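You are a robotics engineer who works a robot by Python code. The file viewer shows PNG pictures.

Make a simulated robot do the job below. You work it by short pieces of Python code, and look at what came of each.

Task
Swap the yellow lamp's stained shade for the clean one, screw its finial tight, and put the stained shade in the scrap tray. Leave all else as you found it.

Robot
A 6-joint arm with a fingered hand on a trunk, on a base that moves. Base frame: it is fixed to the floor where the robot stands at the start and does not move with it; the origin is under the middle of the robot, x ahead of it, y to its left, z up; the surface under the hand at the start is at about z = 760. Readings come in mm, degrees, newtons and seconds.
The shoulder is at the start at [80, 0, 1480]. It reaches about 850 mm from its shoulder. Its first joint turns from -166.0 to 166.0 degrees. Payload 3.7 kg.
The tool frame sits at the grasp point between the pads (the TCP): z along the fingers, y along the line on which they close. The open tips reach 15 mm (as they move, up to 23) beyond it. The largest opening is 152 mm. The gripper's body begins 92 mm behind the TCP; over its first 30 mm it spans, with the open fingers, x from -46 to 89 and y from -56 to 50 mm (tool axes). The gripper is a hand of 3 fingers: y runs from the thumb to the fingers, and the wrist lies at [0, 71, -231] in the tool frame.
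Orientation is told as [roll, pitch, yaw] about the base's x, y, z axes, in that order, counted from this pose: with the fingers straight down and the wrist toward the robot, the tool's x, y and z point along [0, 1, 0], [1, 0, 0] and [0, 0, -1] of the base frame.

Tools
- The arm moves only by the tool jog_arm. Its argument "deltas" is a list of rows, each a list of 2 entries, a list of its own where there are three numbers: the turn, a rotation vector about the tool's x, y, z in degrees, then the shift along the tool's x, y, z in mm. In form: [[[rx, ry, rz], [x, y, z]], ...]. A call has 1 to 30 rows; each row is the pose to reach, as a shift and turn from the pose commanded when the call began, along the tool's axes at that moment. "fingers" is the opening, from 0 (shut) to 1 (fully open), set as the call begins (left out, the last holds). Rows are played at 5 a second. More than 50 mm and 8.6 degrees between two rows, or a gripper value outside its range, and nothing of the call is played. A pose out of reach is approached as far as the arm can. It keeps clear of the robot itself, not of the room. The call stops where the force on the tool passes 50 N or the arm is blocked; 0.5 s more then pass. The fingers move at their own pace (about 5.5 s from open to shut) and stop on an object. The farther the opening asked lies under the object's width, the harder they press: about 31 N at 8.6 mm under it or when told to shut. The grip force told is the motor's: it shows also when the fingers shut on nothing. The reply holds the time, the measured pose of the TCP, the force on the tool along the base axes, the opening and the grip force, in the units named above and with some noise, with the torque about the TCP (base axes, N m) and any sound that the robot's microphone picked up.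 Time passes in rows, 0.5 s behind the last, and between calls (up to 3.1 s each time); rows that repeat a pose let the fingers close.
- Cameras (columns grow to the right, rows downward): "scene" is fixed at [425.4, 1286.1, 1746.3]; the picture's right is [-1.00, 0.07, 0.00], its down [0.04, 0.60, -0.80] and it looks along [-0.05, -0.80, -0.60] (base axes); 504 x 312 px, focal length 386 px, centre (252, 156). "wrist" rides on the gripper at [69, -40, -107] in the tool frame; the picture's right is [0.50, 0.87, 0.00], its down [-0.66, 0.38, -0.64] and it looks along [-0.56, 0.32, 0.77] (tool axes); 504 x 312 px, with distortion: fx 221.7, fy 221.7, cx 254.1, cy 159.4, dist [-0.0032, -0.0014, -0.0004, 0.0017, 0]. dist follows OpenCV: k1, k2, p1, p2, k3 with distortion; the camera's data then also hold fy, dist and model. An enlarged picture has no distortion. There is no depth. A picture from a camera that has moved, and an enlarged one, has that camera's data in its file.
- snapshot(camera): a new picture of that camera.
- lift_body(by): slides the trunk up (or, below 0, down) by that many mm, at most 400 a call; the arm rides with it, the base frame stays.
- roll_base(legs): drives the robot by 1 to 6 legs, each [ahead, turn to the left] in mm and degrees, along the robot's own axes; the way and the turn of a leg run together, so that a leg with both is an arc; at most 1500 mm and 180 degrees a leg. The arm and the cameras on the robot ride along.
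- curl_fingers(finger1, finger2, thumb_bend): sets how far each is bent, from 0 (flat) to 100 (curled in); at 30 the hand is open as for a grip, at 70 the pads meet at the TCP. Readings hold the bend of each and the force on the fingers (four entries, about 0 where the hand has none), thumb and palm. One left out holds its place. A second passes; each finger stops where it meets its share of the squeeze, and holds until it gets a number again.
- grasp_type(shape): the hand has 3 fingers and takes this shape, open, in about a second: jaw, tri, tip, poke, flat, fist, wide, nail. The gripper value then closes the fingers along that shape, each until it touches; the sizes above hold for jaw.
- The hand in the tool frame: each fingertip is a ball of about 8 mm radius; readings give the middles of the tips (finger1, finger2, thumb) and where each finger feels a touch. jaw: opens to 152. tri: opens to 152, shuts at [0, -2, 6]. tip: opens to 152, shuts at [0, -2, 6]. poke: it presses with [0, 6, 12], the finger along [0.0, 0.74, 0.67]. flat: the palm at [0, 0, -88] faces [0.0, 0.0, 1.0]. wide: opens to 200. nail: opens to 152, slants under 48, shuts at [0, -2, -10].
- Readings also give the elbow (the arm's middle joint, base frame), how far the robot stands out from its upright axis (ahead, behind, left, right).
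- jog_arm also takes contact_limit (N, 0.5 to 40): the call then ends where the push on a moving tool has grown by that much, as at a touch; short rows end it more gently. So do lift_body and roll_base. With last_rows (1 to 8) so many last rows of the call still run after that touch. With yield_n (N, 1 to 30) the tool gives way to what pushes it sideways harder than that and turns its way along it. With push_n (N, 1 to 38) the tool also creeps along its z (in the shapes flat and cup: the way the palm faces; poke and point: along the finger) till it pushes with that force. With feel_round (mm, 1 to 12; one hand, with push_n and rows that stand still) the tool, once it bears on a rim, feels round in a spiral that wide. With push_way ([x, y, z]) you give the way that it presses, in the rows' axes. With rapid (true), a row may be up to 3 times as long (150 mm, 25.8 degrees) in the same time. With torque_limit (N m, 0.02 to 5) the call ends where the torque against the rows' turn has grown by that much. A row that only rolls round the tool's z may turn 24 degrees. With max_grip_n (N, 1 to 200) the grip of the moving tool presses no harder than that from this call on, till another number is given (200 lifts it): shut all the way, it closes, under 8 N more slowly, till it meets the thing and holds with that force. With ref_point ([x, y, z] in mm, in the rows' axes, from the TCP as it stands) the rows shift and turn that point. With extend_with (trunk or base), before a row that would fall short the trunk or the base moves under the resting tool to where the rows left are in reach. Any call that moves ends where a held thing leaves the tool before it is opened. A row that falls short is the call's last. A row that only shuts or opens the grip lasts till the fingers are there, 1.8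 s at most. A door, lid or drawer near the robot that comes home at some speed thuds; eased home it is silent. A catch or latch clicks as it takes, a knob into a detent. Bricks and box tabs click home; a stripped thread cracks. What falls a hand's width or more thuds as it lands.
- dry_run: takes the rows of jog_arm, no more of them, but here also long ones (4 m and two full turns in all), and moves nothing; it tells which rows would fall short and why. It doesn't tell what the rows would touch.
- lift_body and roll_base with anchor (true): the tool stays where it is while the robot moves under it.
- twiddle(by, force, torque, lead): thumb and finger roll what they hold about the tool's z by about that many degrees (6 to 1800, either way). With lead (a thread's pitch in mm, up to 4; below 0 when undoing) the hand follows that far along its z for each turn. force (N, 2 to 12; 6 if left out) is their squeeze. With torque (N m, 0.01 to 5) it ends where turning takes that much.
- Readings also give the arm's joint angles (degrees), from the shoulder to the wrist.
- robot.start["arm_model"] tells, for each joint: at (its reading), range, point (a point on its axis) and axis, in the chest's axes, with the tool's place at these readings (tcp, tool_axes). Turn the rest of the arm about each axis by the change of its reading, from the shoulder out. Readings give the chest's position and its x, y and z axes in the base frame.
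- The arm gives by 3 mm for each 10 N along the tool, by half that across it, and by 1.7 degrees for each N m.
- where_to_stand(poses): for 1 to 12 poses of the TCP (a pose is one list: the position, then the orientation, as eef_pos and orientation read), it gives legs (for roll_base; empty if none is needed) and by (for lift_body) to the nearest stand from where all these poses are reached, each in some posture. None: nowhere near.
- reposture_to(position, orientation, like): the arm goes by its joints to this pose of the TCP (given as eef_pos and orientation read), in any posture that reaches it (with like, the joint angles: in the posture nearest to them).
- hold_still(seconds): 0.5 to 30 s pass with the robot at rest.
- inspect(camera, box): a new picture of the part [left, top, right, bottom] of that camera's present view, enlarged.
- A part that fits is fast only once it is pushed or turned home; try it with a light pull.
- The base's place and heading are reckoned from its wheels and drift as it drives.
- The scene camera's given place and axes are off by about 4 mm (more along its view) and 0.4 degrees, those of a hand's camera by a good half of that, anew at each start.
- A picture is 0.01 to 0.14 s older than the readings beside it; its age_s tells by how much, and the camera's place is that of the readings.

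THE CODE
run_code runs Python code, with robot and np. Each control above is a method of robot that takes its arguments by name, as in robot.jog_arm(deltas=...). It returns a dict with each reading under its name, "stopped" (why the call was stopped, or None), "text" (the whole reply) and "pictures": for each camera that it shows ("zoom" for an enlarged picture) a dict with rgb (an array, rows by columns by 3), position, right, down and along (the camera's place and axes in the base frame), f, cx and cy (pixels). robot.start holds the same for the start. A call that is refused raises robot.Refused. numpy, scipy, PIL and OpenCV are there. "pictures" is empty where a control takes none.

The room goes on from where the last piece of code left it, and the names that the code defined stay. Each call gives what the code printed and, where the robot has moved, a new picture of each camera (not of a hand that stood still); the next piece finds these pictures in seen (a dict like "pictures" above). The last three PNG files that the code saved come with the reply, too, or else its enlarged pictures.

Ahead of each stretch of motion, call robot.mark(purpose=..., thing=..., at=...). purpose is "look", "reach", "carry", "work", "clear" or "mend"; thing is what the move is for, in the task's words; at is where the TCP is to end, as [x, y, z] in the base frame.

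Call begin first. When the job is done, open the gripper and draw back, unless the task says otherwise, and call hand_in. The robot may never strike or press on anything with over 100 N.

Request:
begin()

```text
The code runs in /workdir/runs/start0.
clock: 0.0
eef_pos: [219.1, 549.0, 1172.3]
orientation: [-0.1, 0.0, 0.1]
ft_force: [0.4, -0.1, 0.4]
wrist_torque: [0.02, 0.0, 0.0]
opening: 152.0
gripper_force: 0.0
shape: jaw
bend: [30.0, 30.0, 30.0]
finger forces: [0.0, 0.0, 0.0, 0.1, 0.0, 0.0]
fingertips: [[73.0, 41.8, 5.7], [-72.5, 41.6, 6.4], [0.8, -84.1, 6.5]]
joint angles: [-69.0, 65.7, 0.0, 39.0, 41.3, -114.6, 83.5]
elbow: [193.5, 306.5, 1372.7]
trunk travel left (down, up): [-840.0, 0.0]
robot x, y, heading: [0.3, 1.8, 0.3]
stands out: [345.0, 268.0, 644.0, 304.0]
chest position: [0.7, -0.3, 1480.5]
chest axes: [[1.0, 0.0, 0.0], [0.0, 1.0, -0.0002], [0.0, 0.0002, 1.0]]
at 0 s; pictures: scene, wrist
```

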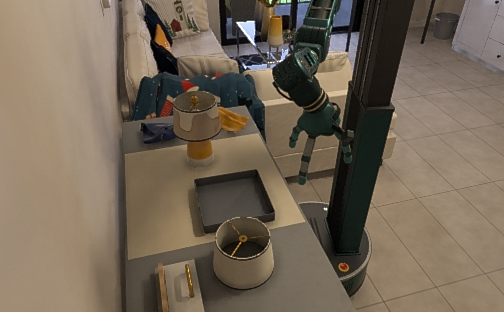

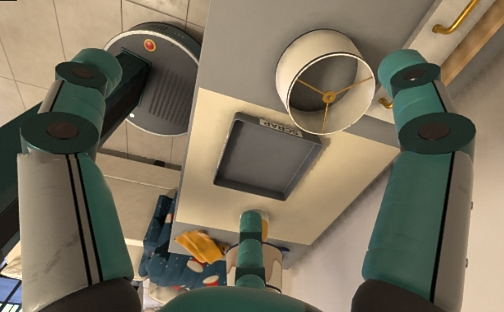

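```python
import json
from PIL import Image
s=robot.start
for k,v in s.items():
    if k!='pictures' and k!='text': print(k,v)
for c,p in s['pictures'].items():
    print(c,{k:v for k,v in p.items() if k!='rgb'})
Z={}
def zoom(cam,box,name):
    r=robot.inspect(camera=cam,box=box)
    p=r['pictures']['zoom']; Z[name]=p
    Image.fromarray(np.asarray(p['rgb']).astype(np.uint8)).save(name+'.png')
    print(name,np.asarray(p['rgb']).shape,{k:v for k,v in p.items() if k!='rgb'})
    return p
zoom('scene',[150,80,260,175],'lamp')
zoom('scene',[195,205,295,300],'clean')
zoom('scene',[110,130,340,312],'table')
```

```text
stopped None
clock 0.0
eef_pos [219.1, 549.0, 1172.3]
orientation [-0.1, 0.0, 0.1]
ft_force [0.4, -0.1, 0.4]
wrist_torque [0.02, 0.0, 0.0]
opening 152.0
gripper_force 0.0
shape jaw
bend [30.0, 30.0, 30.0]
finger forces [0.0, 0.0, 0.0, 0.1, 0.0, 0.0]
fingertips [[73.0, 41.8, 5.7], [-72.5, 41.6, 6.4], [0.8, -84.1, 6.5]]
joint angles [-69.0, 65.7, 0.0, 39.0, 41.3, -114.6, 83.5]
elbow [193.5, 306.5, 1372.7]
trunk travel left (down, up) [-840.0, 0.0]
robot x, y, heading [0.3, 1.8, 0.3]
stands out [345.0, 268.0, 644.0, 304.0]
chest position [0.7, -0.3, 1480.5]
chest axes [[1.0, 0.0, 0.0], [0.0, 1.0, -0.0002], [0.0, 0.0002, 1.0]]
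arm_model {'at': [-69.04, 65.67, 0.0, 39.0, 41.32, -114.63, 83.52], 'range': [[-164.0, 164.0], [-66.0, 124.0], [0.0, 0.0], [2.0, 147.0], [-164.0, 164.0], [-115.0, 55.0], [-172.0, 172.0]], 'point': [[80.0, -0.3, 98.3], [80.0, -0.3, 0.1], [113.4, 86.8, -42.1], [196.4, 303.6, -108.5], [228.6, 387.6, -121.2], [290.1, 548.3, -76.1], [245.1, 548.3, -129.7]], 'axis': [[0.0, 0.0002, -1.0], [0.9338, -0.3577, -0.0001], [0.0, 0.0, 0.0], [0.9338, -0.3577, -0.0001], [0.346, 0.9033, 0.2536], [0.7612, -0.1123, -0.6387], [-0.6428, -0.0002, -0.766]], 'slides': [False, False, False, False, False, False, False], 'tcp': [219.4, 548.3, -306.7], 'tool_axes': [[-0.0005, 1.0, 0.0002], [1.0, 0.0005, 0.0], [0.0, 0.0002, -1.0]]}
scene {'position': array([ 425.4, 1286.1, 1746.3]), 'right': array([-0.9977,  0.0683,  0.    ]), 'down': array([ 0.0411,  0.6007, -0.7984]), 'along': array([-0.0546, -0.7966, -0.6021]), 'f': 385.9, 'cx': 252.0, 'cy': 156.0, 'age_s': 0.106}
wrist {'position': array([ 179.3,  617.8, 1280.5]), 'right': array([8.659e-01, 5.003e-01, 3.000e-04]), 'down': array([ 0.3827, -0.6626,  0.6437]), 'along': array([ 0.3223, -0.5572, -0.7653]), 'f': 221.7, 'cx': 254.1, 'cy': 159.4, 'fy': 221.7, 'dist': array([-0.0032, -0.0014, -0.0004,  0.0017,  0.    ]), 'model': 'radial', 'age_s': 0.11}
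lamp (312, 504, 3) {'position': array([ 425.4, 1286.1, 1746.3]), 'right': array([-0.9977,  0.0683,  0.    ]), 'down': array([ 0.0411,  0.6007, -0.7984]), 'along': array([-0.0546, -0.7966, -0.6021]), 'f': 1267.5, 'cx': 406.4, 'cy': 249.6, 'age_s': 0.106}
clean (312, 504, 3) {'position': array([ 425.4, 1286.1, 1746.3]), 'right': array([-0.9977,  0.0683,  0.    ]), 'down': array([ 0.0411,  0.6007, -0.7984]), 'along': array([-0.0546, -0.7966, -0.6021]), 'f': 1267.5, 'cx': 275.0, 'cy': -160.9, 'age_s': 0.106}
table (312, 504, 3) {'position': array([ 425.4, 1286.1, 1746.3]), 'right': array([-0.9977,  0.0683,  0.    ]), 'down': array([ 0.0411,  0.6007, -0.7984]), 'along': array([-0.0546, -0.7966, -0.6021]), 'f': 661.6, 'cx': 298.3, 'cy': 44.6, 'age_s': 0.106}
at 0 s; pictures: lamp.png, clean.png, table.png
```

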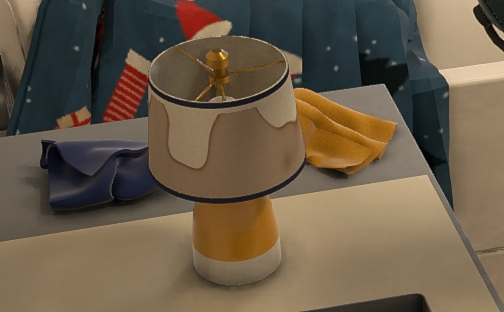

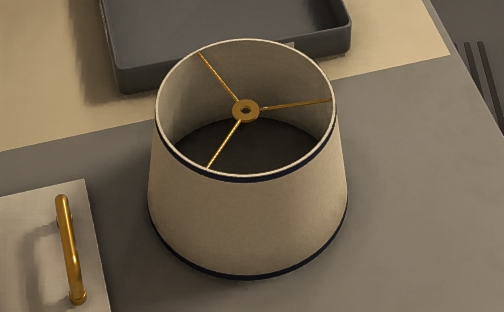

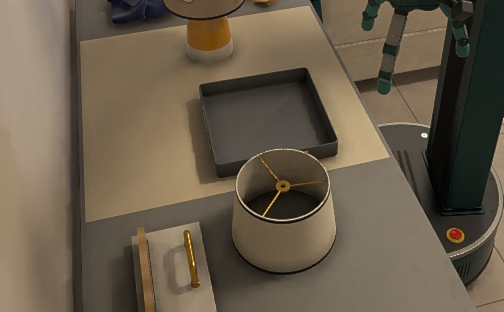

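```python
zoom('scene',[170,86,222,118],'lamp2')
zoom('wrist',[260,20,390,140],'wclean')
zoom('wrist',[190,190,320,312],'wlamp')
```

```text
lamp2 (312, 504, 3) {'position': array([ 425.4, 1286.1, 1746.3]), 'right': array([-0.9977,  0.0683,  0.    ]), 'down': array([ 0.0411,  0.6007, -0.7984]), 'along': array([-0.0546, -0.7966, -0.6021]), 'f': 3740.6, 'cx': 794.8, 'cy': 679.4, 'age_s': 0.106}
wclean (313, 504, 3) {'position': array([ 179.3,  617.8, 1280.5]), 'right': array([8.659e-01, 5.003e-01, 3.000e-04]), 'down': array([ 0.3827, -0.6626,  0.6437]), 'along': array([ 0.3223, -0.5572, -0.7653]), 'f': 576.7, 'cx': 67.8, 'cy': 362.8, 'age_s': 0.11}
wlamp (313, 504, 3) {'position': array([ 179.3,  617.8, 1280.5]), 'right': array([8.659e-01, 5.003e-01, 3.000e-04]), 'down': array([ 0.3827, -0.6626,  0.6437]), 'along': array([ 0.3223, -0.5572, -0.7653]), 'f': 565.2, 'cx': 250.2, 'cy': -78.2, 'age_s': 0.11}
at 0 s; pictures: lamp2.png, wclean.png, wlamp.png
```

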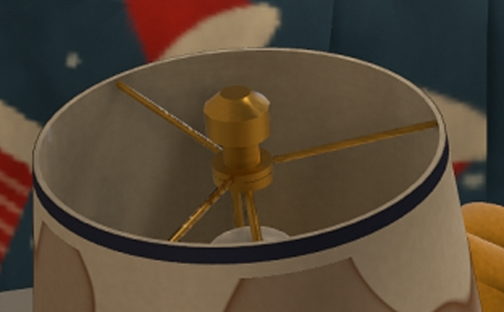

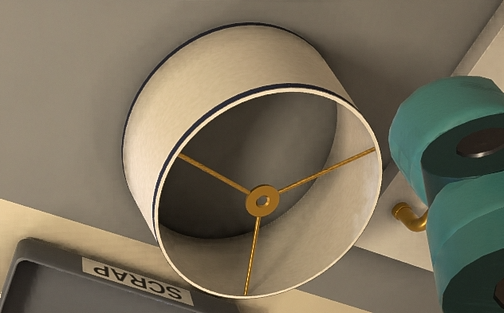

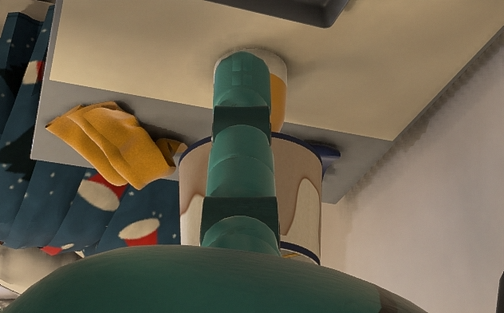

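```python
zoom('wrist',[190,95,340,210],'wtray')
zoom('scene',[180,160,290,240],'tray')
zoom('scene',[205,210,285,262],'clean2')
```

```text
wtray (313, 504, 3) {'position': array([ 179.3,  617.8, 1280.5]), 'right': array([8.659e-01, 5.003e-01, 3.000e-04]), 'down': array([ 0.3827, -0.6626,  0.6437]), 'along': array([ 0.3223, -0.5572, -0.7653]), 'f': 601.9, 'cx': 222.7, 'cy': 174.9, 'age_s': 0.11}
tray (312, 504, 3) {'position': array([ 425.4, 1286.1, 1746.3]), 'right': array([-0.9977,  0.0683,  0.    ]), 'down': array([ 0.0411,  0.6007, -0.7984]), 'along': array([-0.0546, -0.7966, -0.6021]), 'f': 1505.1, 'cx': 318.3, 'cy': -15.6, 'age_s': 0.106}
clean2 (312, 504, 3) {'position': array([ 425.4, 1286.1, 1746.3]), 'right': array([-0.9977,  0.0683,  0.    ]), 'down': array([ 0.0411,  0.6007, -0.7984]), 'along': array([-0.0546, -0.7966, -0.6021]), 'f': 2315.6, 'cx': 294.0, 'cy': -324.0, 'age_s': 0.106}
at 0 s; pictures: wtray.png, tray.png, clean2.png
```

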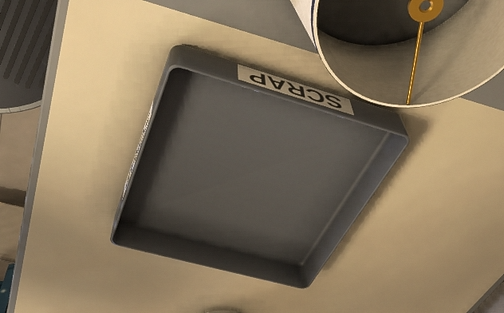

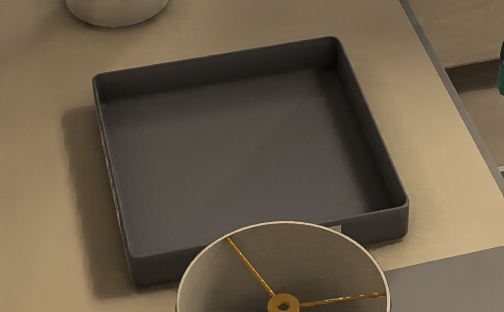

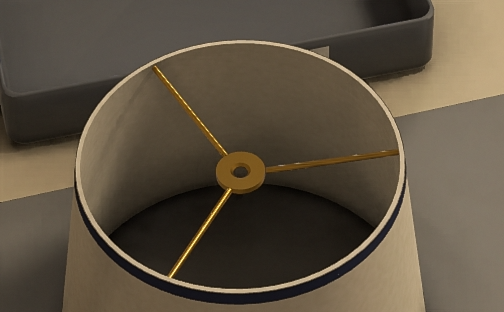

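```python
np.set_printoptions(precision=1,suppress=True)
def ray(p,u,v):
    d=np.array(p['along'])+np.array(p['right'])*(u-p['cx'])/p['f']+np.array(p['down'])*(v-p['cy'])/p['f']
    return np.array(p['position'],float),d/np.linalg.norm(d)
def onz(p,u,v,z):
    o,d=ray(p,u,v); return o+d*(z-o[2])/d[2]
def tri(*obs):
    A=np.zeros((3,3));b=np.zeros(3);R=[]
    for p,u,v in obs:
        o,d=ray(p,u,v);M=np.eye(3)-np.outer(d,d);A+=M;b+=M@o;R.append((o,M))
    x=np.linalg.solve(A,b)
    return x,[round(float(np.linalg.norm(M@(x-o))),1) for o,M in R]
def proj(p,X):
    X=np.asarray(X,float)-p['position']
    z=X@p['along']
    return np.stack([p['cx']+p['f']*(X@p['right'])/z,p['cy']+p['f']*(X@p['down'])/z],-1)
print('hub',tri((Z['clean2'],240.5,171),(Z['wclean'],262.5,201)))
print('sp1',tri((Z['clean2'],154,66),(Z['wclean'],246,296)))
print('sp2',tri((Z['clean2'],398,153),(Z['wclean'],177,155)))
print('sp3',tri((Z['clean2'],169,278),(Z['wclean'],376,149)))
for a,b in [((95,77),(305,288)),((336,37),(111,241)),((409,205),(171,66)),((131,258),(408,135))]:
    print('tray',tri((Z['tray'],*a),(Z['wtray'],*b)))
print('mat corner',tri((Z['lamp'],428,176),(Z['wlamp'],50,80)))
print('table corner',tri((Z['lamp'],385,85),(Z['wlamp'],31,159)))
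print('lamp base',onz(Z['lamp'],237,285,760),onz(Z['lamp'],193,260,760),onz(Z['lamp'],282,256,760))
print('shade bottom',onz(Z['clean'],247,280,760),onz(Z['clean'],148,205,760),onz(Z['clean'],348,200,760))
```

```text
hub (array([399. , 529.8, 872.6]), [1.0, 1.0])
sp1 (array([440.3, 461.9, 878.6]), [0.1, 0.1])
sp2 (array([321.5, 526.4, 875.9]), [0.9, 0.9])
sp3 (array([435.3, 599.7, 882.4]), [1.0, 1.0])
tray (array([566.6, 155. , 791.8]), [1.8, 1.8])
tray (array([325.9,  97.3, 780. ]), [0.2, 0.2])
tray (array([279.9, 348.8, 788.4]), [1.1, 1.1])
tray (array([522.9, 398.2, 790.5]), [1.9, 1.9])
mat corner (array([ 291.3, -215.9,  745.6]), [3.8, 3.8])
table corner (array([ 337.2, -471.8,  751.1]), [5.0, 5.0])
lamp base [551.6  39.9 760. ] [609.7 -15.4 760. ] [496.2 -16.1 760. ]
shade bottom [404.9 625.6 760. ] [493.2 539.7 760. ] [306.1 546.9 760. ]
at 0 s; pictures: none, as the robot has not moved
```

```python
import cv2
from scipy.optimize import least_squares
def show(p,name,pts=None,scale=2,crop=None,lines=None):
    im=np.asarray(p['rgb']).astype(np.uint8)
    im=cv2.resize(im,None,fx=scale,fy=scale,interpolation=cv2.INTER_CUBIC)
    cols=[(255,0,0),(0,255,0),(0,200,255),(255,0,255),(255,255,0)]
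    for i,P in enumerate(pts or []):
        for u,v in proj(p,np.atleast_2d(P)):
            if abs(u)<5000 and abs(v)<5000: cv2.circle(im,(int(round(u*scale)),int(round(v*scale))),1,cols[i%5],-1)
    Image.fromarray(im).save(name+'.png')
def circ(c,r,n=72):
    a=np.linspace(0,2*np.pi,n,endpoint=False)
    return np.asarray(c,float)+r*np.stack([np.cos(a),np.sin(a),0*a],1)
def fitc(obs,x0,fix={}):
    names=['x','y','z','r']; free=[i for i in range(4) if names[i] not in fix]
    def full(q):
        x=np.array(x0,float); x[free]=q
        for k,v in fix.items(): x[names.index(k)]=v
        return x
    def f(q):
        x=full(q);e=[]
        for p,pts in obs:
            for u,v in pts:
                P=onz(p,u,v,x[2]); e.append(np.hypot(*(P[:2]-x[:2]))-x[3])
        return e
    r=least_squares(f,np.array(x0,float)[free]); return full(r.x),np.std(r.fun)
c_top=[(75,172),(241,40),(406,172),(241,293),(150,63),(345,71),(100,237),(380,241)]
w_top=[(153,220),(289,88),(383,166),(243,298),(200,124),(340,257)]
print(fitc([(Z['clean2'],c_top),(Z['wclean'],w_top)],[399,529,879,80]))
l_top=[(33,163),(448,133),(262,48),(220,248),(120,76),(400,82),(100,229),(380,208)]
for r in (79,80,81,82):
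    print(fitc([(Z['lamp2'],l_top)],[553,-16,1000,80],{'r':r}))
show(Z['clean2'],'a',[circ([399,529,879],81)])
show(Z['wclean'],'b',[circ([399,529,879],81),circ([399,529,755],95)])
x,_=fitc([(Z['lamp2'],l_top)],[553,-16,1000,80],{'r':81})
show(Z['lamp'],'c',[circ(x[:3],81),circ(x[:3]-[0,0,124],95),circ([x[0],x[1],755],56)])
```

```text
(array([398.6, 529.7, 880.2,  80.8]), np.float64(1.2613301320412442))
(array([ 553.2,  -14.4, 1035.7,   79. ]), np.float64(1.2287895379631768))
(array([ 554.8,  -30.8, 1026.7,   80. ]), np.float64(1.2443438339104462))
(array([ 556.4,  -47.3, 1017.7,   81. ]), np.float64(1.2598981303413375))
(array([ 558. ,  -63.7, 1008.7,   82. ]), np.float64(1.2754524282888295))
at 0 s; pictures: a.png, b.png, c.png
```

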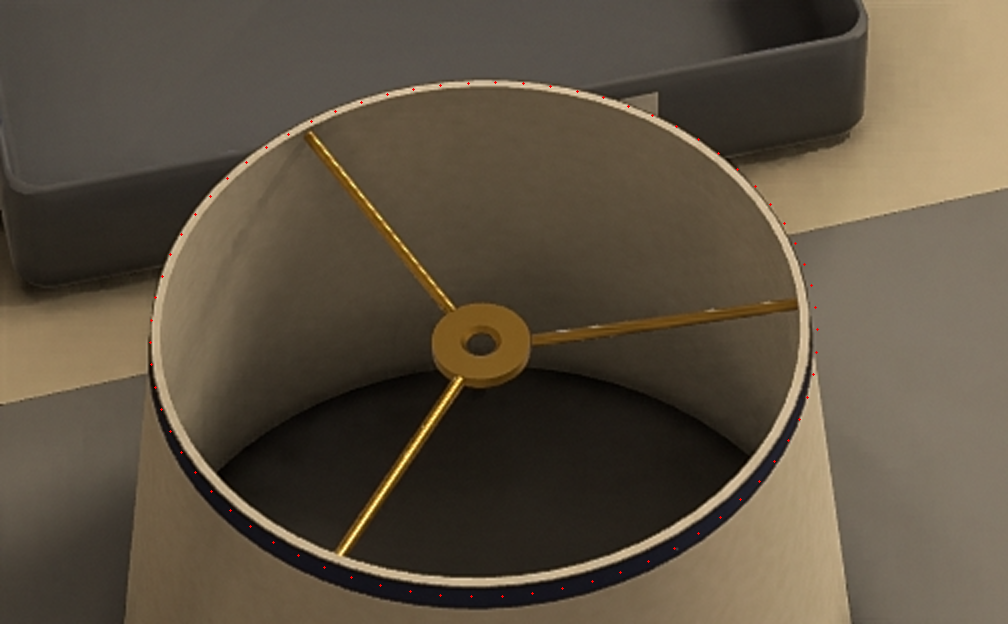

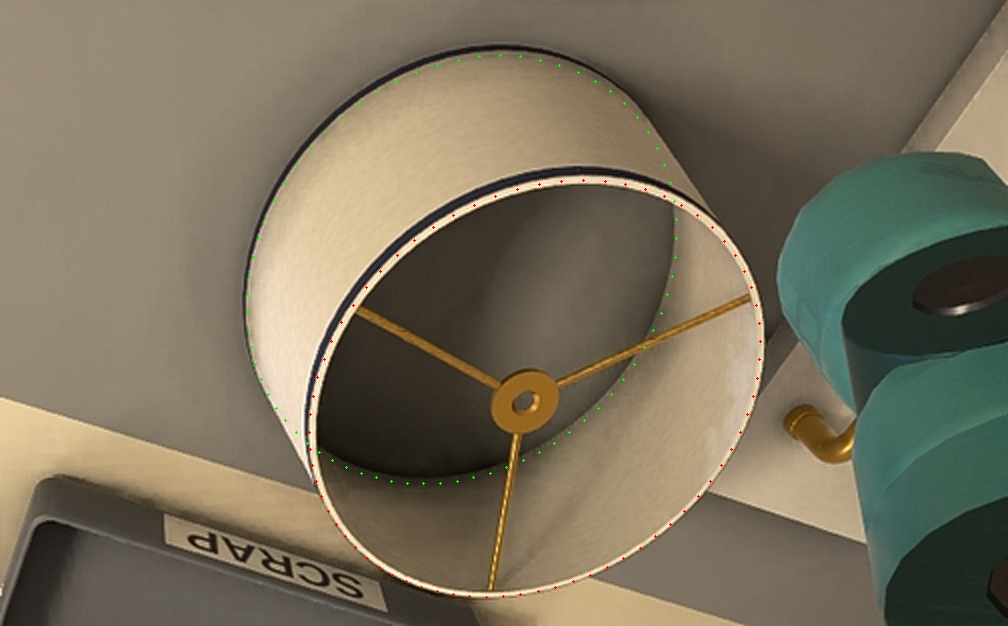

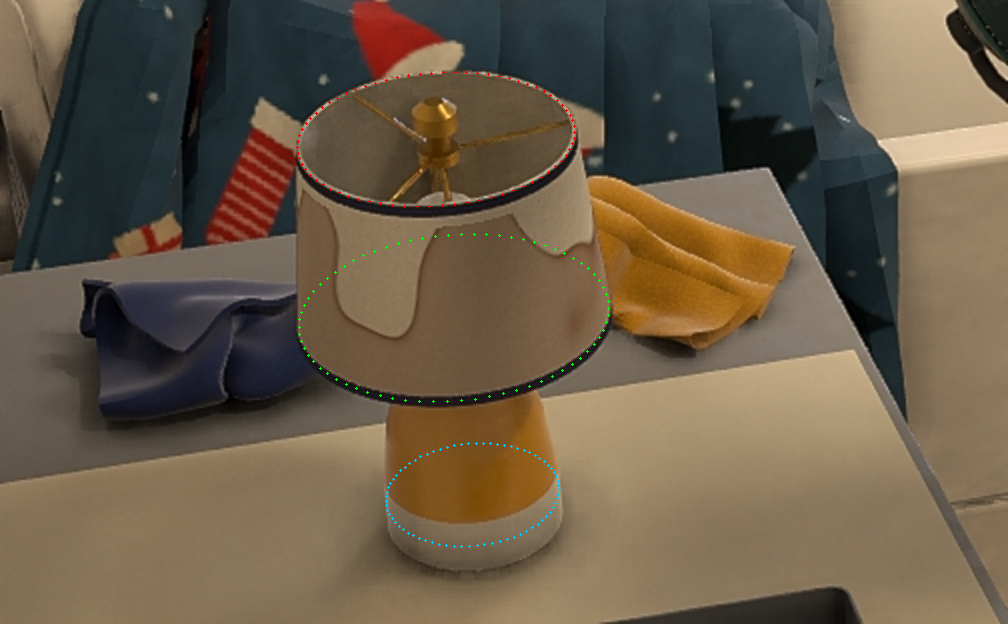

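```python
from scipy.spatial.transform import Rotation as Ro
am=s['arm_model']
R0=np.array([[0,1,0],[1,0,0],[0,0,-1.]]).T
def Rof(o): return Ro.from_euler('xyz',o,degrees=True).as_matrix()@R0
def oof(R): return Ro.from_matrix(R@R0.T).as_euler('xyz',degrees=True)
def fk(q,chest=(0.7,-0.3,1480.5)):
    R=np.eye(3);t=np.zeros(3);pts=[]
    for i in range(7):
        a=np.array(am['axis'][i]);p=np.array(am['point'][i])
        pts.append(R@p+t+chest)
        if np.linalg.norm(a)<.5: continue
        Ri=Ro.from_rotvec(a/np.linalg.norm(a)*np.radians(q[i]-am['at'][i])).as_matrix()
        t=t+R@(p-Ri@p);R=R@Ri
    return R@np.array(am['tcp'])+t+chest,R@np.array(am['tool_axes']).T,pts
idx=[0,1,3,4,5,6]
lo=np.array([am['range'][i][0] for i in idx]);hi=np.array([am['range'][i][1] for i in idx])
def ik(P,o,q0,cz=1480.5):
    Rt=Rof(o)
    def full(x):
        q=np.zeros(7);q[idx]=x;return q
    def f(x):
        p,R,_=fk(full(x),(0.7,-0.3,cz)); return np.r_[p-P,300*Ro.from_matrix(R@Rt.T).as_rotvec()]
    r=least_squares(f,np.clip(np.array(q0)[idx],lo+.01,hi-.01),bounds=(lo,hi))
    return full(r.x),np.linalg.norm(r.fun)
for cz in (1480,1380,1300,1250):
    print('cz',cz)
    for nm,P,y in [('fin',[554,-18,1050],-150),('lamphi',[554,-18,1190],-150),('findown',[420,-60,785],-150),('tray',[423,250,870],-120),('clean',[399,530,865],-100),('cleanhi',[399,530,1000],-100)]:
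        q,e=ik(P,[0,0,y],[-20,50,0,50,20,-60,120],cz)
        print(nm,q,round(e,1),fk(q,(0,0,cz))[2][3])
print([onz(s['pictures']['scene'],u,v,757) for u,v in [(123,123),(125,153),(127,259),(126,311),(305,222),(354,311),(246,106)]])
zoom('scene',[260,50,380,190],'hand')
```

```text
cz 1480
fin [  7.3  23.9   0.   95.6  23.  -86.1 148.1] 0.0 [ 249.   -21.9 1182.3]
lamphi [   7.3   37.1    0.   107.1   24.3 -108.8  158. ] 0.0 [ 311.9  -30.  1229. ]
findown [ 18.8   4.6   0.   64.2  40.7 -47.9 108.7] 0.0 [ 139.1  -20.4 1142.8]
tray [-31.6  11.4   0.   74.9  22.7 -52.1 143.1] 0.0 [ 166.6   53.2 1152.5]
clean [-56.7  48.    0.   13.5  36.9 -23.5 127.5] 60.1 [ 232.   231.4 1277.8]
cleanhi [-56.4  58.8   0.   15.9  23.8 -39.6 142.7] 0.0 [ 251.6  258.1 1333.5]
cz 1380
fin [   7.3   32.5    0.   105.    23.5 -102.7  155.2] 0.0 [ 291.3  -27.3 1111.2]
lamphi [   7.8   49.2    0.   104.5   27.3 -115.   163.1] 29.2 [ 358.5  -38.4 1183.5]
findown [ 18.8  -0.7   0.   93.4  31.6 -67.2 125.4] 0.0 [ 109.1  -10.2 1038.4]
tray [-31.7  11.3   0.   96.9  18.6 -72.6 151.8] 0.0 [ 166.    52.8 1052.3]
clean [-56.5  56.6   0.   13.5  26.8 -34.2 139. ] 13.0 [ 248.   253.3 1221.5]
cleanhi [-56.4  52.2   0.   52.3  16.1 -67.8 155.3] 0.0 [ 241.1  242.3 1198.8]
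cz 1300
fin [   7.3   42.2    0.   108.1   25.3 -114.3  160.7] 0.0 [ 333.1  -32.7 1070.8]
lamphi [   8.8   61.3    0.    94.7   30.4 -115.   165.8] 63.2 [ 392.4  -48.4 1166.8]
findown [ 18.8   0.2   0.  109.9  29.2 -82.2 134.4] 0.0 [114.  -11.8 958.9]
tray [-31.7  15.6   0.  109.   17.8 -88.3 157. ] 0.0 [186.7  65.6 980.8]
clean [-56.4  51.9   0.   41.1  17.9 -56.7 151.4] 0.0 [ 240.5  241.4 1117.1]
cleanhi [-56.4  56.7   0.   60.5  15.1 -80.  158.8] 0.0 [ 248.5  253.4 1142.2]
cz 1250
fin [   7.7   47.9    0.   105.4   26.9 -115.   162.8] 24.2 [ 354.3  -37.3 1047.4]
lamphi [   9.    71.4    0.    84.1   31.4 -115.   166.4] 77.0 [ 410.5  -52.4 1174.4]
findown [ 18.8   2.8   0.  118.2  29.  -91.8 139.8] 0.0 [128.7 -16.8 910.9]
tray [-31.7  20.    0.  114.6  17.9 -97.8 160.1] 0.0 [207.6  78.5 941.5]
clean [-56.4  52.1   0.   51.6  16.2 -66.9 155. ] 0.0 [ 240.8  241.9 1068. ]
cleanhi [-56.4  61.1   0.   62.4  14.9 -86.  160.4] 0.0 [ 254.6  262.7 1115.7]
[array([ 935.8, -327.7,  757. ]), array([879.3, -81.5, 757. ]), array([764.6, 487.1, 757. ]), array([733.8, 666.8, 757. ]), array([178.2, 369.3, 757. ]), array([101.8, 710.1, 757. ]), array([ 337.3, -450.8,  757. ])]
hand (312, 504, 3) {'position': array([ 425.4, 1286.1, 1746.3]), 'right': array([-1. ,  0.1,  0. ]), 'down': array([ 0. ,  0.6, -0.8]), 'along': array([-0.1, -0.8, -0.6]), 'f': 860.1, 'cx': 100.5, 'cy': 236.2, 'age_s': 0.106}
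at 0 s; pictures: hand.png
```

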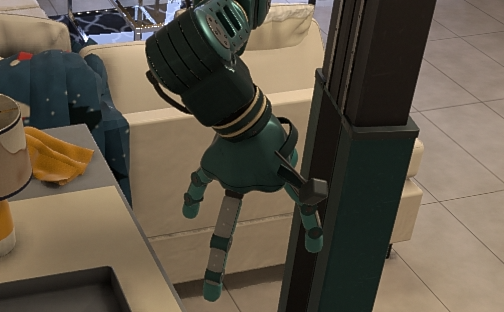

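```python
last=dict(s)
def rep(r,keys=('stopped','clock','eef_pos','orientation','ft_force','wrist_torque','opening','gripper_force','finger forces','fingertips','joint angles','chest position')):
    global last
    last=r
    print('; '.join(f'{k}: {r.get(k)}' for k in keys))
def rows_for(poses,base=None):
    P0,o0=base if base is not None else (last['eef_pos'],last['orientation'])
    P0=np.array(P0,float);Rb=Rof(o0);rows=[]
    for P,o in poses:
        rv=Ro.from_matrix(Rb.T@Rof(o)).as_rotvec(degrees=True)
        rows.append([rv.round(3).tolist(),(Rb.T@(np.array(P)-P0)).round(2).tolist()])
    return rows
def ease(n,a=0.25):
    t=np.arange(1,n+1)/n; vm=1/(1-a)
    return np.where(t<a,vm*t*t/(2*a),np.where(t>1-a,1-vm*(1-t)**2/(2*a),vm*(t-a/2)))
def polar(P0,y0,P1,y1,n):
    c=np.array([80,0.]);a=np.array(P0[:2])-c;b=np.array(P1[:2])-c
    r0,r1=np.linalg.norm(a),np.linalg.norm(b);a0,a1=np.arctan2(a[1],a[0]),np.arctan2(b[1],b[0])
    out=[]
    for t in ease(n):
        r=r0+(r1-r0)*t;an=a0+(a1-a0)*t
        out.append((np.r_[c+r*np.array([np.cos(an),np.sin(an)]),P0[2]+(P1[2]-P0[2])*t],[0,0,y0+(y1-y0)*t]))
    return out
def chk(poses,every=1):
    q=np.array(last['joint angles'])
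    for i,(P,o) in enumerate(poses):
        q,e=ik(P,o,q,last['chest position'][2])
        if i%every==0 or i==len(poses)-1: print(np.array(P),round(o[2],1),q,round(e,1))
path=polar(last['eef_pos'],0,[554,-18,1115],-135,26)
chk(path,2)
print(robot.dry_run(deltas=rows_for(path))['text'])
```

```text
[ 222.   547.9 1172.1] -0.5 [ -68.8   65.6    0.    38.8   41.3 -114.2   83.6] 0.0
[ 244.5  538.5 1170.3] -4.8 [ -66.3   63.7    0.    42.7   42.  -114.6   86.4] 0.0
[ 287.9  517.  1166.6] -13.3 [ -61.2   60.4    0.    49.2   43.  -114.8   91.4] 0.0
[ 347.7  478.9 1161.3] -26.0 [ -53.6   56.2    0.    57.2   43.9 -114.3   98.1] 0.0
[ 406.   429.5 1155.4] -39.8 [ -45.4   52.2    0.    64.6   44.2 -113.2  104.7] 0.0
[ 455.9  373.3 1149.5] -53.7 [ -37.2   48.6    0.    71.1   43.8 -111.7  110.7] 0.0
[ 496.6  311.7 1143.7] -67.5 [ -29.1   45.2    0.    76.9   42.8 -110.1  116.3] 0.0
[ 527.7  246.2 1137.8] -81.3 [ -21.1   42.     0.    82.2   41.4 -108.4  121.6] 0.0
[ 548.7  178.2 1131.9] -95.2 [ -13.2   39.     0.    87.    39.5 -106.6  126.7] 0.0
[ 559.8  109.2 1126. ] -109.0 [  -5.4   36.     0.    91.5   37.3 -104.8  131.6] 0.0
[ 561.2   46.4 1120.7] -121.7 [   1.7   33.4    0.    95.2   34.9 -103.2  136. ] 0.0
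[ 557.6    4.9 1117. ] -130.2 [   6.4   31.8    0.    97.6   33.1 -102.1  138.9] 0.0
[ 554.5  -15.5 1115.2] -134.5 [   8.8   30.9    0.    98.7   32.2 -101.5  140.3] 0.0
[ 554.  -18. 1115.] -135.0 [   9.1   30.8    0.    98.9   32.1 -101.5  140.5] 0.0
every row is in reach
fingertips at the last pose, as now bent (base frame): [[575.0, -100.0, 1108.0], [472.0, 3.0, 1109.0], [613.0, 41.0, 1109.0]]
at 0 s; pictures: scene, wrist
```

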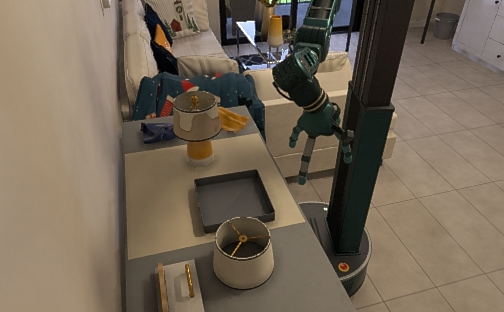

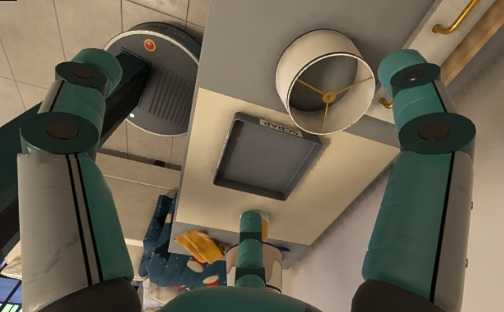

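```python
robot.mark(purpose='reach',thing='finial',at=[554,-18,1050])
r=robot.grasp_type(shape='tip');rep(r)
r=robot.jog_arm(deltas=rows_for(path),fingers=0.42);rep(r)
print(r['text'])
zoom('scene',[160,66,240,126],'s1')
zoom('wrist',[154,20,354,180],'w1')
```

```text
stopped: None; clock: 0.9; eef_pos: [219.1, 549.0, 1172.3]; orientation: [-0.1, 0.0, 0.1]; ft_force: [-0.4, -0.5, 0.1]; wrist_torque: [0.02, 0.0, -0.01]; opening: 152.0; gripper_force: 0.2; finger forces: [0.0, 0.0, 0.0, 0.1, 0.0, 0.0]; fingertips: [[73.0, 41.8, 5.7], [-72.5, 41.6, 6.4], [0.8, -84.1, 6.5]]; joint angles: [-69.0, 65.7, 0.0, 39.0, 41.3, -114.6, 83.5]; chest position: [0.7, -0.3, 1480.5]
stopped: None; clock: 6.4; eef_pos: [553.7, -19.0, 1115.3]; orientation: [-0.2, 0.2, -134.8]; ft_force: [0.1, 0.2, -0.4]; wrist_torque: [0.02, 0.0, 0.0]; opening: 62.5; gripper_force: 0.0; finger forces: [0.0, 0.0, 0.0, 0.0, 0.0, 0.0]; fingertips: [[33.9, 19.3, 6.5], [-34.5, 19.8, 6.5], [0.7, -40.4, 5.9]]; joint angles: [9.4, 30.9, 0.0, 98.8, 32.5, -101.6, 140.5]; chest position: [0.7, -0.8, 1480.5]
clock: 6.4
eef_pos: [553.7, -19.0, 1115.3]
orientation: [-0.2, 0.2, -134.8]
ft_force: [0.1, 0.2, -0.4]
wrist_torque: [0.02, 0.0, 0.0]
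opening: 62.5
gripper_force: 0.0
shape: tip
bend: [53.0, 53.0, 53.0]
finger forces: [0.0, 0.0, 0.0, 0.0, 0.0, 0.0]
fingertips: [[33.9, 19.3, 6.5], [-34.5, 19.8, 6.5], [0.7, -40.4, 5.9]]
joint angles: [9.4, 30.9, 0.0, 98.8, 32.5, -101.6, 140.5]
elbow: [284.1, -32.8, 1203.5]
joints allow a turn about the tool's z of: [30.0, -30.0]
trunk travel left (down, up): [-840.0, 0.0]
robot x, y, heading: [0.3, 1.8, 0.3]
stands out: [661.0, 268.0, 304.0, 304.0]
chest position: [0.7, -0.8, 1480.5]
chest axes: [[1.0, 0.0, 0.0], [0.0, 1.0, 0.0002], [0.0, -0.0002, 1.0]]
s1 (312, 504, 3) {'position': array([ 425.4, 1286.1, 1746.3]), 'right': array([-1. ,  0.1,  0. ]), 'down': array([ 0. ,  0.6, -0.8]), 'along': array([-0.1, -0.8, -0.6]), 'f': 2006.8, 'cx': 522.4, 'cy': 468.0, 'age_s': 0.093}
w1 (313, 504, 3) {'position': array([ 630.4,  -39.5, 1221.3]), 'right': array([-0.3, -1. , -0. ]), 'down': array([-0.7,  0.2,  0.6]), 'along': array([-0.6,  0.2, -0.8]), 'f': 431.8, 'cx': 252.8, 'cy': 272.2, 'age_s': 0.097}
at 6 s; pictures: scene, wrist, s1.png, w1.png
```

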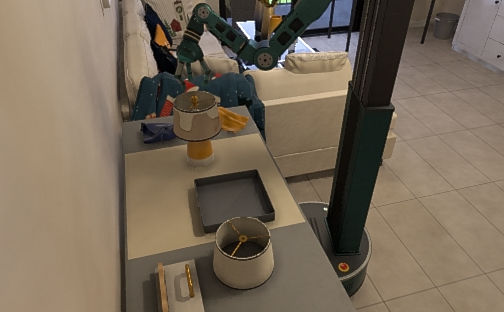

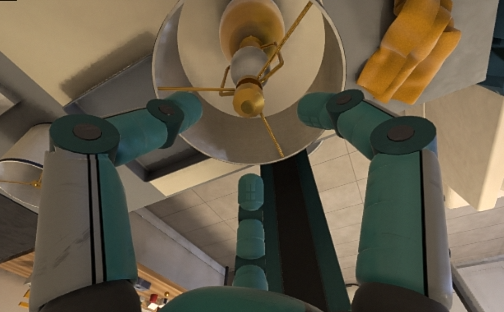

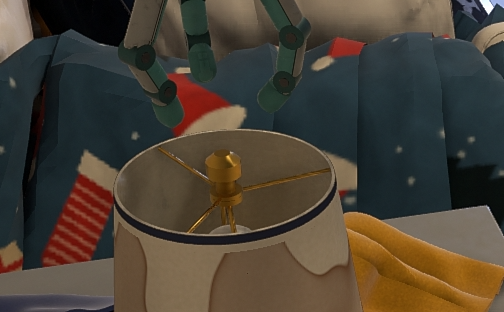

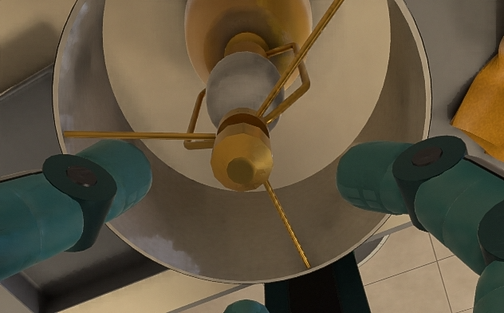

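```python
def zoom(cam,box,name,save=True):
    r=robot.inspect(camera=cam,box=box)
    p=r['pictures']['zoom']; Z[name]=p
    if save: Image.fromarray(np.asarray(p['rgb']).astype(np.uint8)).save(name+'.png')
    return p
W1=seen['wrist']
zoom('wrist',[207,72,291,124],'wf',False)
zoom('scene',[170,86,222,118],'sf',False)
show(Z['wf'],'a');show(Z['sf'],'b')
print(tri((Z['w1'],239,171),(Z['lamp2'],235.5,92.5)))
```

```text
(array([ 552.4,  -12.2, 1059.2]), [0.1, 0.1])
at 6 s; pictures: a.png, b.png
```

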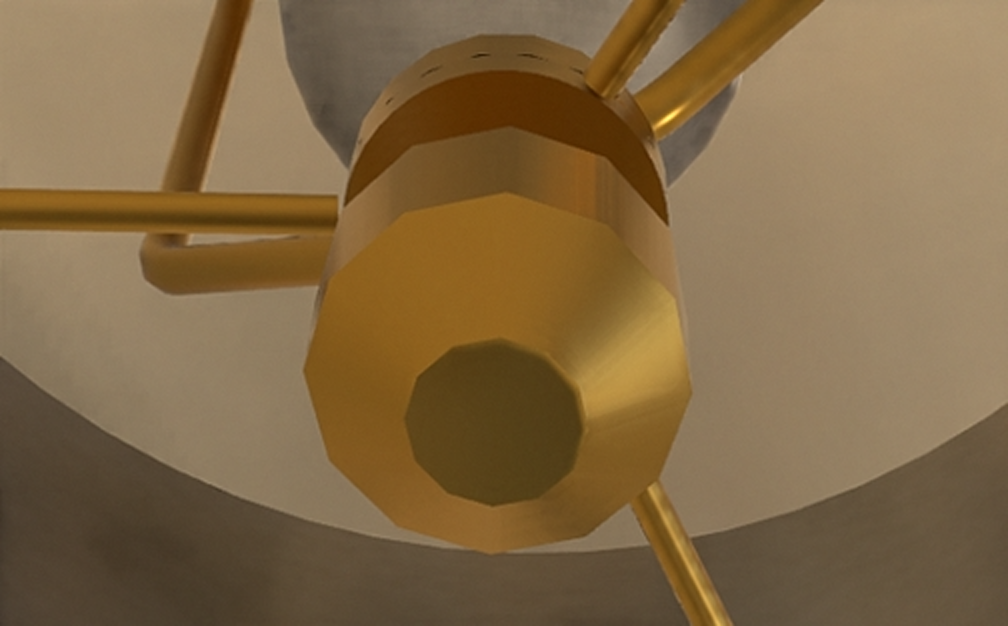

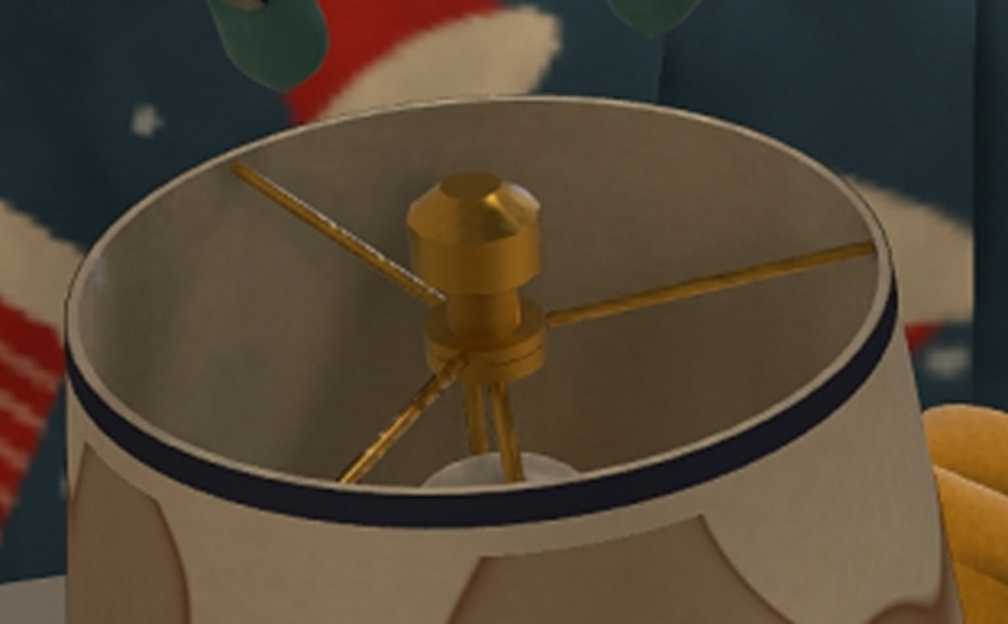

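```python
def tips_base(r=None):
    r=r or last
    return np.array(r['eef_pos'])+(Rof(r['orientation'])@np.array(r['fingertips']).T).T
def ball(p,c,rad=8,n=40):
    d=c-p['position'];d/=np.linalg.norm(d);a=np.cross(d,[0,0,1]);a/=np.linalg.norm(a);b=np.cross(d,a)
    t=np.linspace(0,2*np.pi,n,endpoint=False)[:,None]
    return c+rad*(np.cos(t)*a+np.sin(t)*b)
T=tips_base()
p=zoom('scene',[166,60,222,96],'st',False);show(p,'a',[ball(p,t) for t in T])
p=zoom('wrist',[110,0,400,215],'wt',False);show(p,'b',[ball(p,t) for t in T]+[circ([552.4,-12.2,1035],80,144)])
wl=[(53,80),(62,131),(78,0),(405,0),(432,110),(310,269),(230,284),(150,258),(370,233)]
print(fitc([(Z['w1'],wl)],[552,-12,1035,80],{'r':80}),fitc([(Z['w1'],wl),(Z['lamp2'],l_top)],[552,-12,1035,80]))
print(tri((Z['wf'],494/2,422/2),(Z['sf'],471/2,185/2)))
```

```text
(array([ 554.4,  -13.9, 1040.1,   80. ]), np.float64(1.0759226920274938)) (array([ 552.8,  -12.8, 1036.8,   80.2]), np.float64(1.7607000306855431))
(array([ 552.4,  -13. , 1058.9]), [0.0, 0.0])
at 6 s; pictures: a.png, b.png
```

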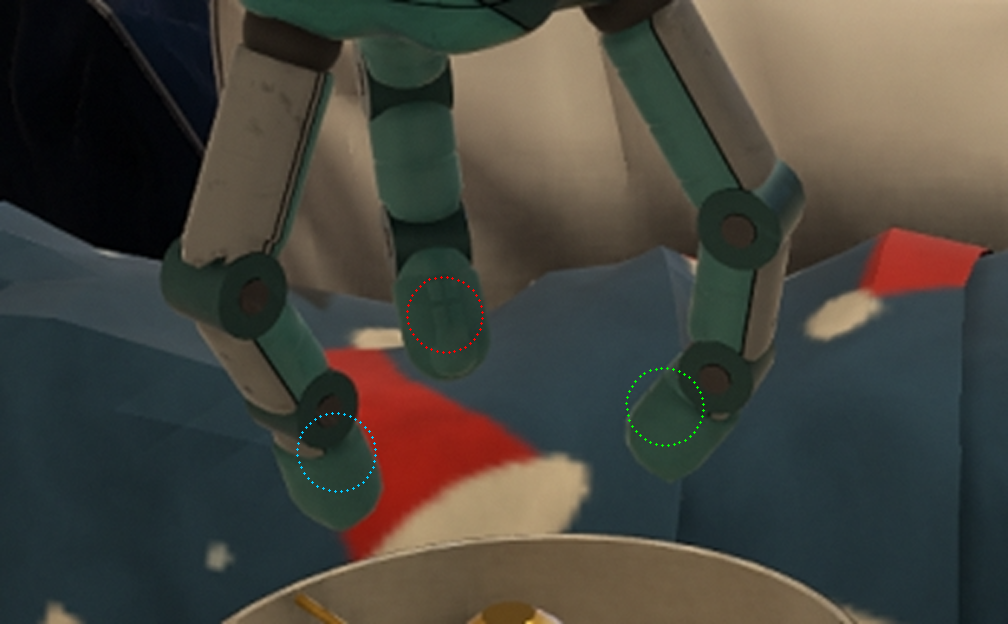

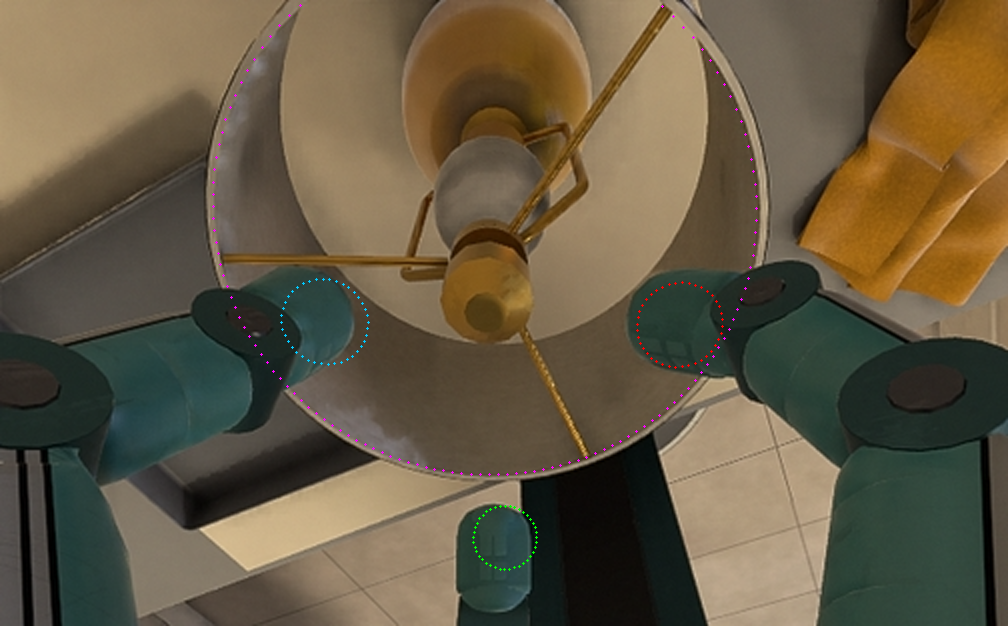

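```python
cmd=(np.array([554,-18,1115.]),[0,0,-135])
def line(P1,y1=None,n=5,frm=None,a=0.25):
    P0,o0=frm or cmd
    y1=o0[2] if y1 is None else y1
    return [(np.array(P0)+(np.array(P1)-P0)*t,[o0[0],o0[1],o0[2]+(y1-o0[2])*t]) for t in ease(n,a)]
def go(poses,**kw):
    global cmd
    r=robot.jog_arm(deltas=rows_for(poses,cmd),**kw);rep(r)
    if r['stopped']: cmd=(np.array(r['eef_pos']),list(poses[-1][1][:2])+[r['orientation'][2]]);print(r['text'])
    else: cmd=(np.array(poses[-1][0],float),list(poses[-1][1]))
    for l in r['text'].split('\n'):
        if any(w in l for w in ('sound','touch','short','mean')): print('>>',l)
    return r
r=go(line([552.5,-15.3,1055],n=6),fingers=0.29)
T=tips_base()
p=zoom('scene',[170,82,222,114],'sf2',False);show(p,'a',[ball(p,t) for t in T])
p=zoom('wrist',[180,90,330,183],'wf2',False);show(p,'b',[ball(p,t) for t in T])
```

```text
stopped: None; clock: 8.0; eef_pos: [550.5, -14.7, 1053.4]; orientation: [-0.2, 0.1, -134.7]; ft_force: [0.3, 0.0, 0.0]; wrist_torque: [-0.03, -0.01, 0.0]; opening: 43.1; gripper_force: 0.1; finger forces: [0.0, 0.0, 0.0, 0.1, 0.1, 0.0]; fingertips: [[25.7, 15.0, 5.5], [-26.6, 14.8, 6.4], [0.3, -29.6, 6.9]]; joint angles: [8.9, 25.9, 0.0, 93.2, 31.6, -92.5, 135.0]; chest position: [0.9, -0.6, 1480.5]
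at 8 s; pictures: scene, wrist, a.png, b.png
```

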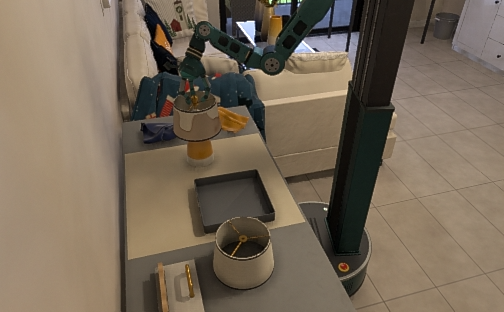

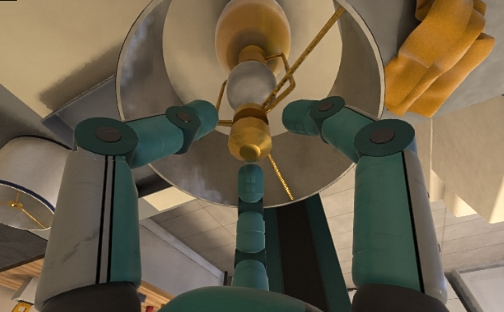

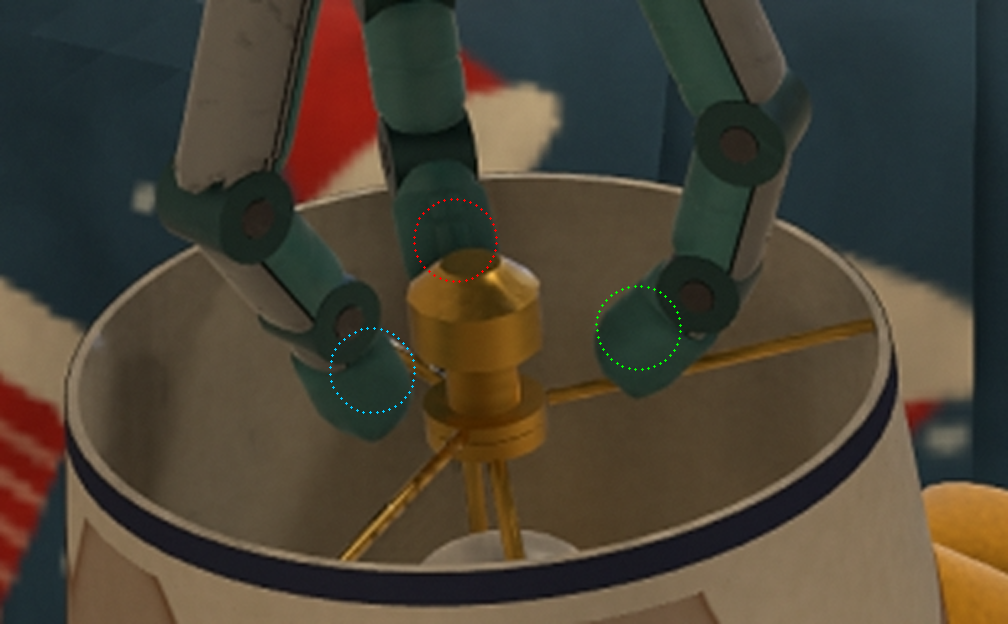

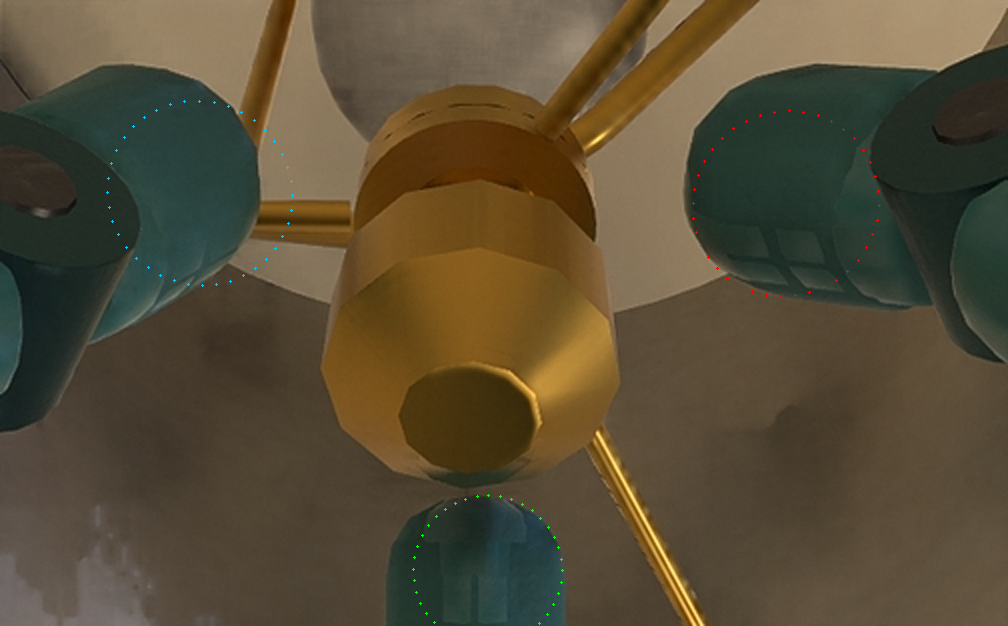

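```python
print(tri((Z['wf'],494/2,422/2),(Z['wf2'],469/2,418/2)))
print(tri((Z['sf'],471/2,185/2),(Z['wf2'],469/2,418/2)))
for n,w in (('wf',np.hypot(692-304,393-370)/2),('wf2',np.hypot(620-322,383-366)/2)):
    print(n,Z[n]['f'],Z[n]['position'],26*Z[n]['f']/w,Z[n]['age_s'])
for n,(a,b) in (('wf',((304,370),(692,393))),('wf2',((322,366),(620,383)))):
    for z in (1051,1053,1055):
        A=onz(Z[n],a[0]/2,a[1]/2,z);B=onz(Z[n],b[0]/2,b[1]/2,z);print(n,(A+B)/2,round(np.linalg.norm(A-B),2))
for i in range(3):
    r=robot.snapshot(camera='wrist');print(r['text'][:200], r['pictures']['wrist']['position'])
```

```text
(array([ 555.4,  -14.2, 1065.2]), [0.1, 0.1])
(array([ 551.9,  -12.8, 1059.4]), [0.7, 0.7])
wf 1328.3 [ 630.4  -39.5 1221.3] 177.70763597163256 0.097
wf2 744.3 [ 628.8  -36.6 1162.3] 129.66703226449954 0.091
wf [ 551.5  -12.9 1051. ] 26.88
wf [ 552.4  -13.2 1053. ] 26.56
wf [ 553.3  -13.5 1055. ] 26.24
wf2 [ 549.6  -12.6 1051. ] 27.76
wf2 [ 551.   -13.1 1053. ] 27.26
wf2 [ 552.4  -13.5 1055. ] 26.76
taken [ 628.8  -36.6 1162.3]
taken [ 628.8  -36.6 1162.3]
taken [ 628.8  -36.6 1162.3]
at 8 s; pictures: none, as the robot has not moved
```

```python
r=go(line([555.1,-16.0,1057.5],n=2)+[([555.1,-16.0,1057.5],[0,0,-135])],fingers=0.0,max_grip_n=5)
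print(r['text'])
p=zoom('scene',[170,82,222,114],'sf3',False);show(p,'a')
p=zoom('wrist',[180,90,330,183],'wf3',False);show(p,'b');print(p['position'])
```

```text
stopped: None; clock: 9.1; eef_pos: [554.0, -15.6, 1058.2]; orientation: [-0.2, 0.1, -134.7]; ft_force: [0.5, -0.3, 0.6]; wrist_torque: [-0.03, 0.01, 0.02]; opening: 19.7; gripper_force: 4.3; finger forces: [1.9, 1.3, 0.0, 0.1, 0.9, 0.0]; fingertips: [[15.5, 9.1, 7.1], [-17.9, 9.8, 7.0], [-0.3, -19.9, 7.2]]; joint angles: [9.0, 26.5, 0.0, 92.7, 31.7, -92.7, 135.0]; chest position: [0.4, -0.6, 1480.5]
>> touch: [[10.1, 6.7, 7.6], [-12.5, 6.3, 6.7], [-1.7, -12.7, 7.2]]
clock: 9.1
eef_pos: [554.0, -15.6, 1058.2]
orientation: [-0.2, 0.1, -134.7]
ft_force: [0.5, -0.3, 0.6]
wrist_torque: [-0.03, 0.01, 0.02]
opening: 19.7
gripper_force: 4.3
shape: tip
bend: [64.0, 63.0, 64.0]
finger forces: [1.9, 1.3, 0.0, 0.1, 0.9, 0.0]
fingertips: [[15.5, 9.1, 7.1], [-17.9, 9.8, 7.0], [-0.3, -19.9, 7.2]]
touch: [[10.1, 6.7, 7.6], [-12.5, 6.3, 6.7], [-1.7, -12.7, 7.2]]
joint angles: [9.0, 26.5, 0.0, 92.7, 31.7, -92.7, 135.0]
elbow: [263.8, -28.7, 1190.1]
joints allow a turn about the tool's z of: [30.0, -40.0]
trunk travel left (down, up): [-840.0, 0.0]
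robot x, y, heading: [0.3, 1.8, 0.3]
stands out: [661.0, 268.0, 304.0, 304.0]
chest position: [0.4, -0.6, 1480.5]
chest axes: [[1.0, 0.0, 0.0002], [0.0, 1.0, 0.0], [-0.0002, 0.0, 1.0]]
[ 630.2  -36.3 1164.5]
at 9 s; pictures: scene, wrist, a.png, b.png
```

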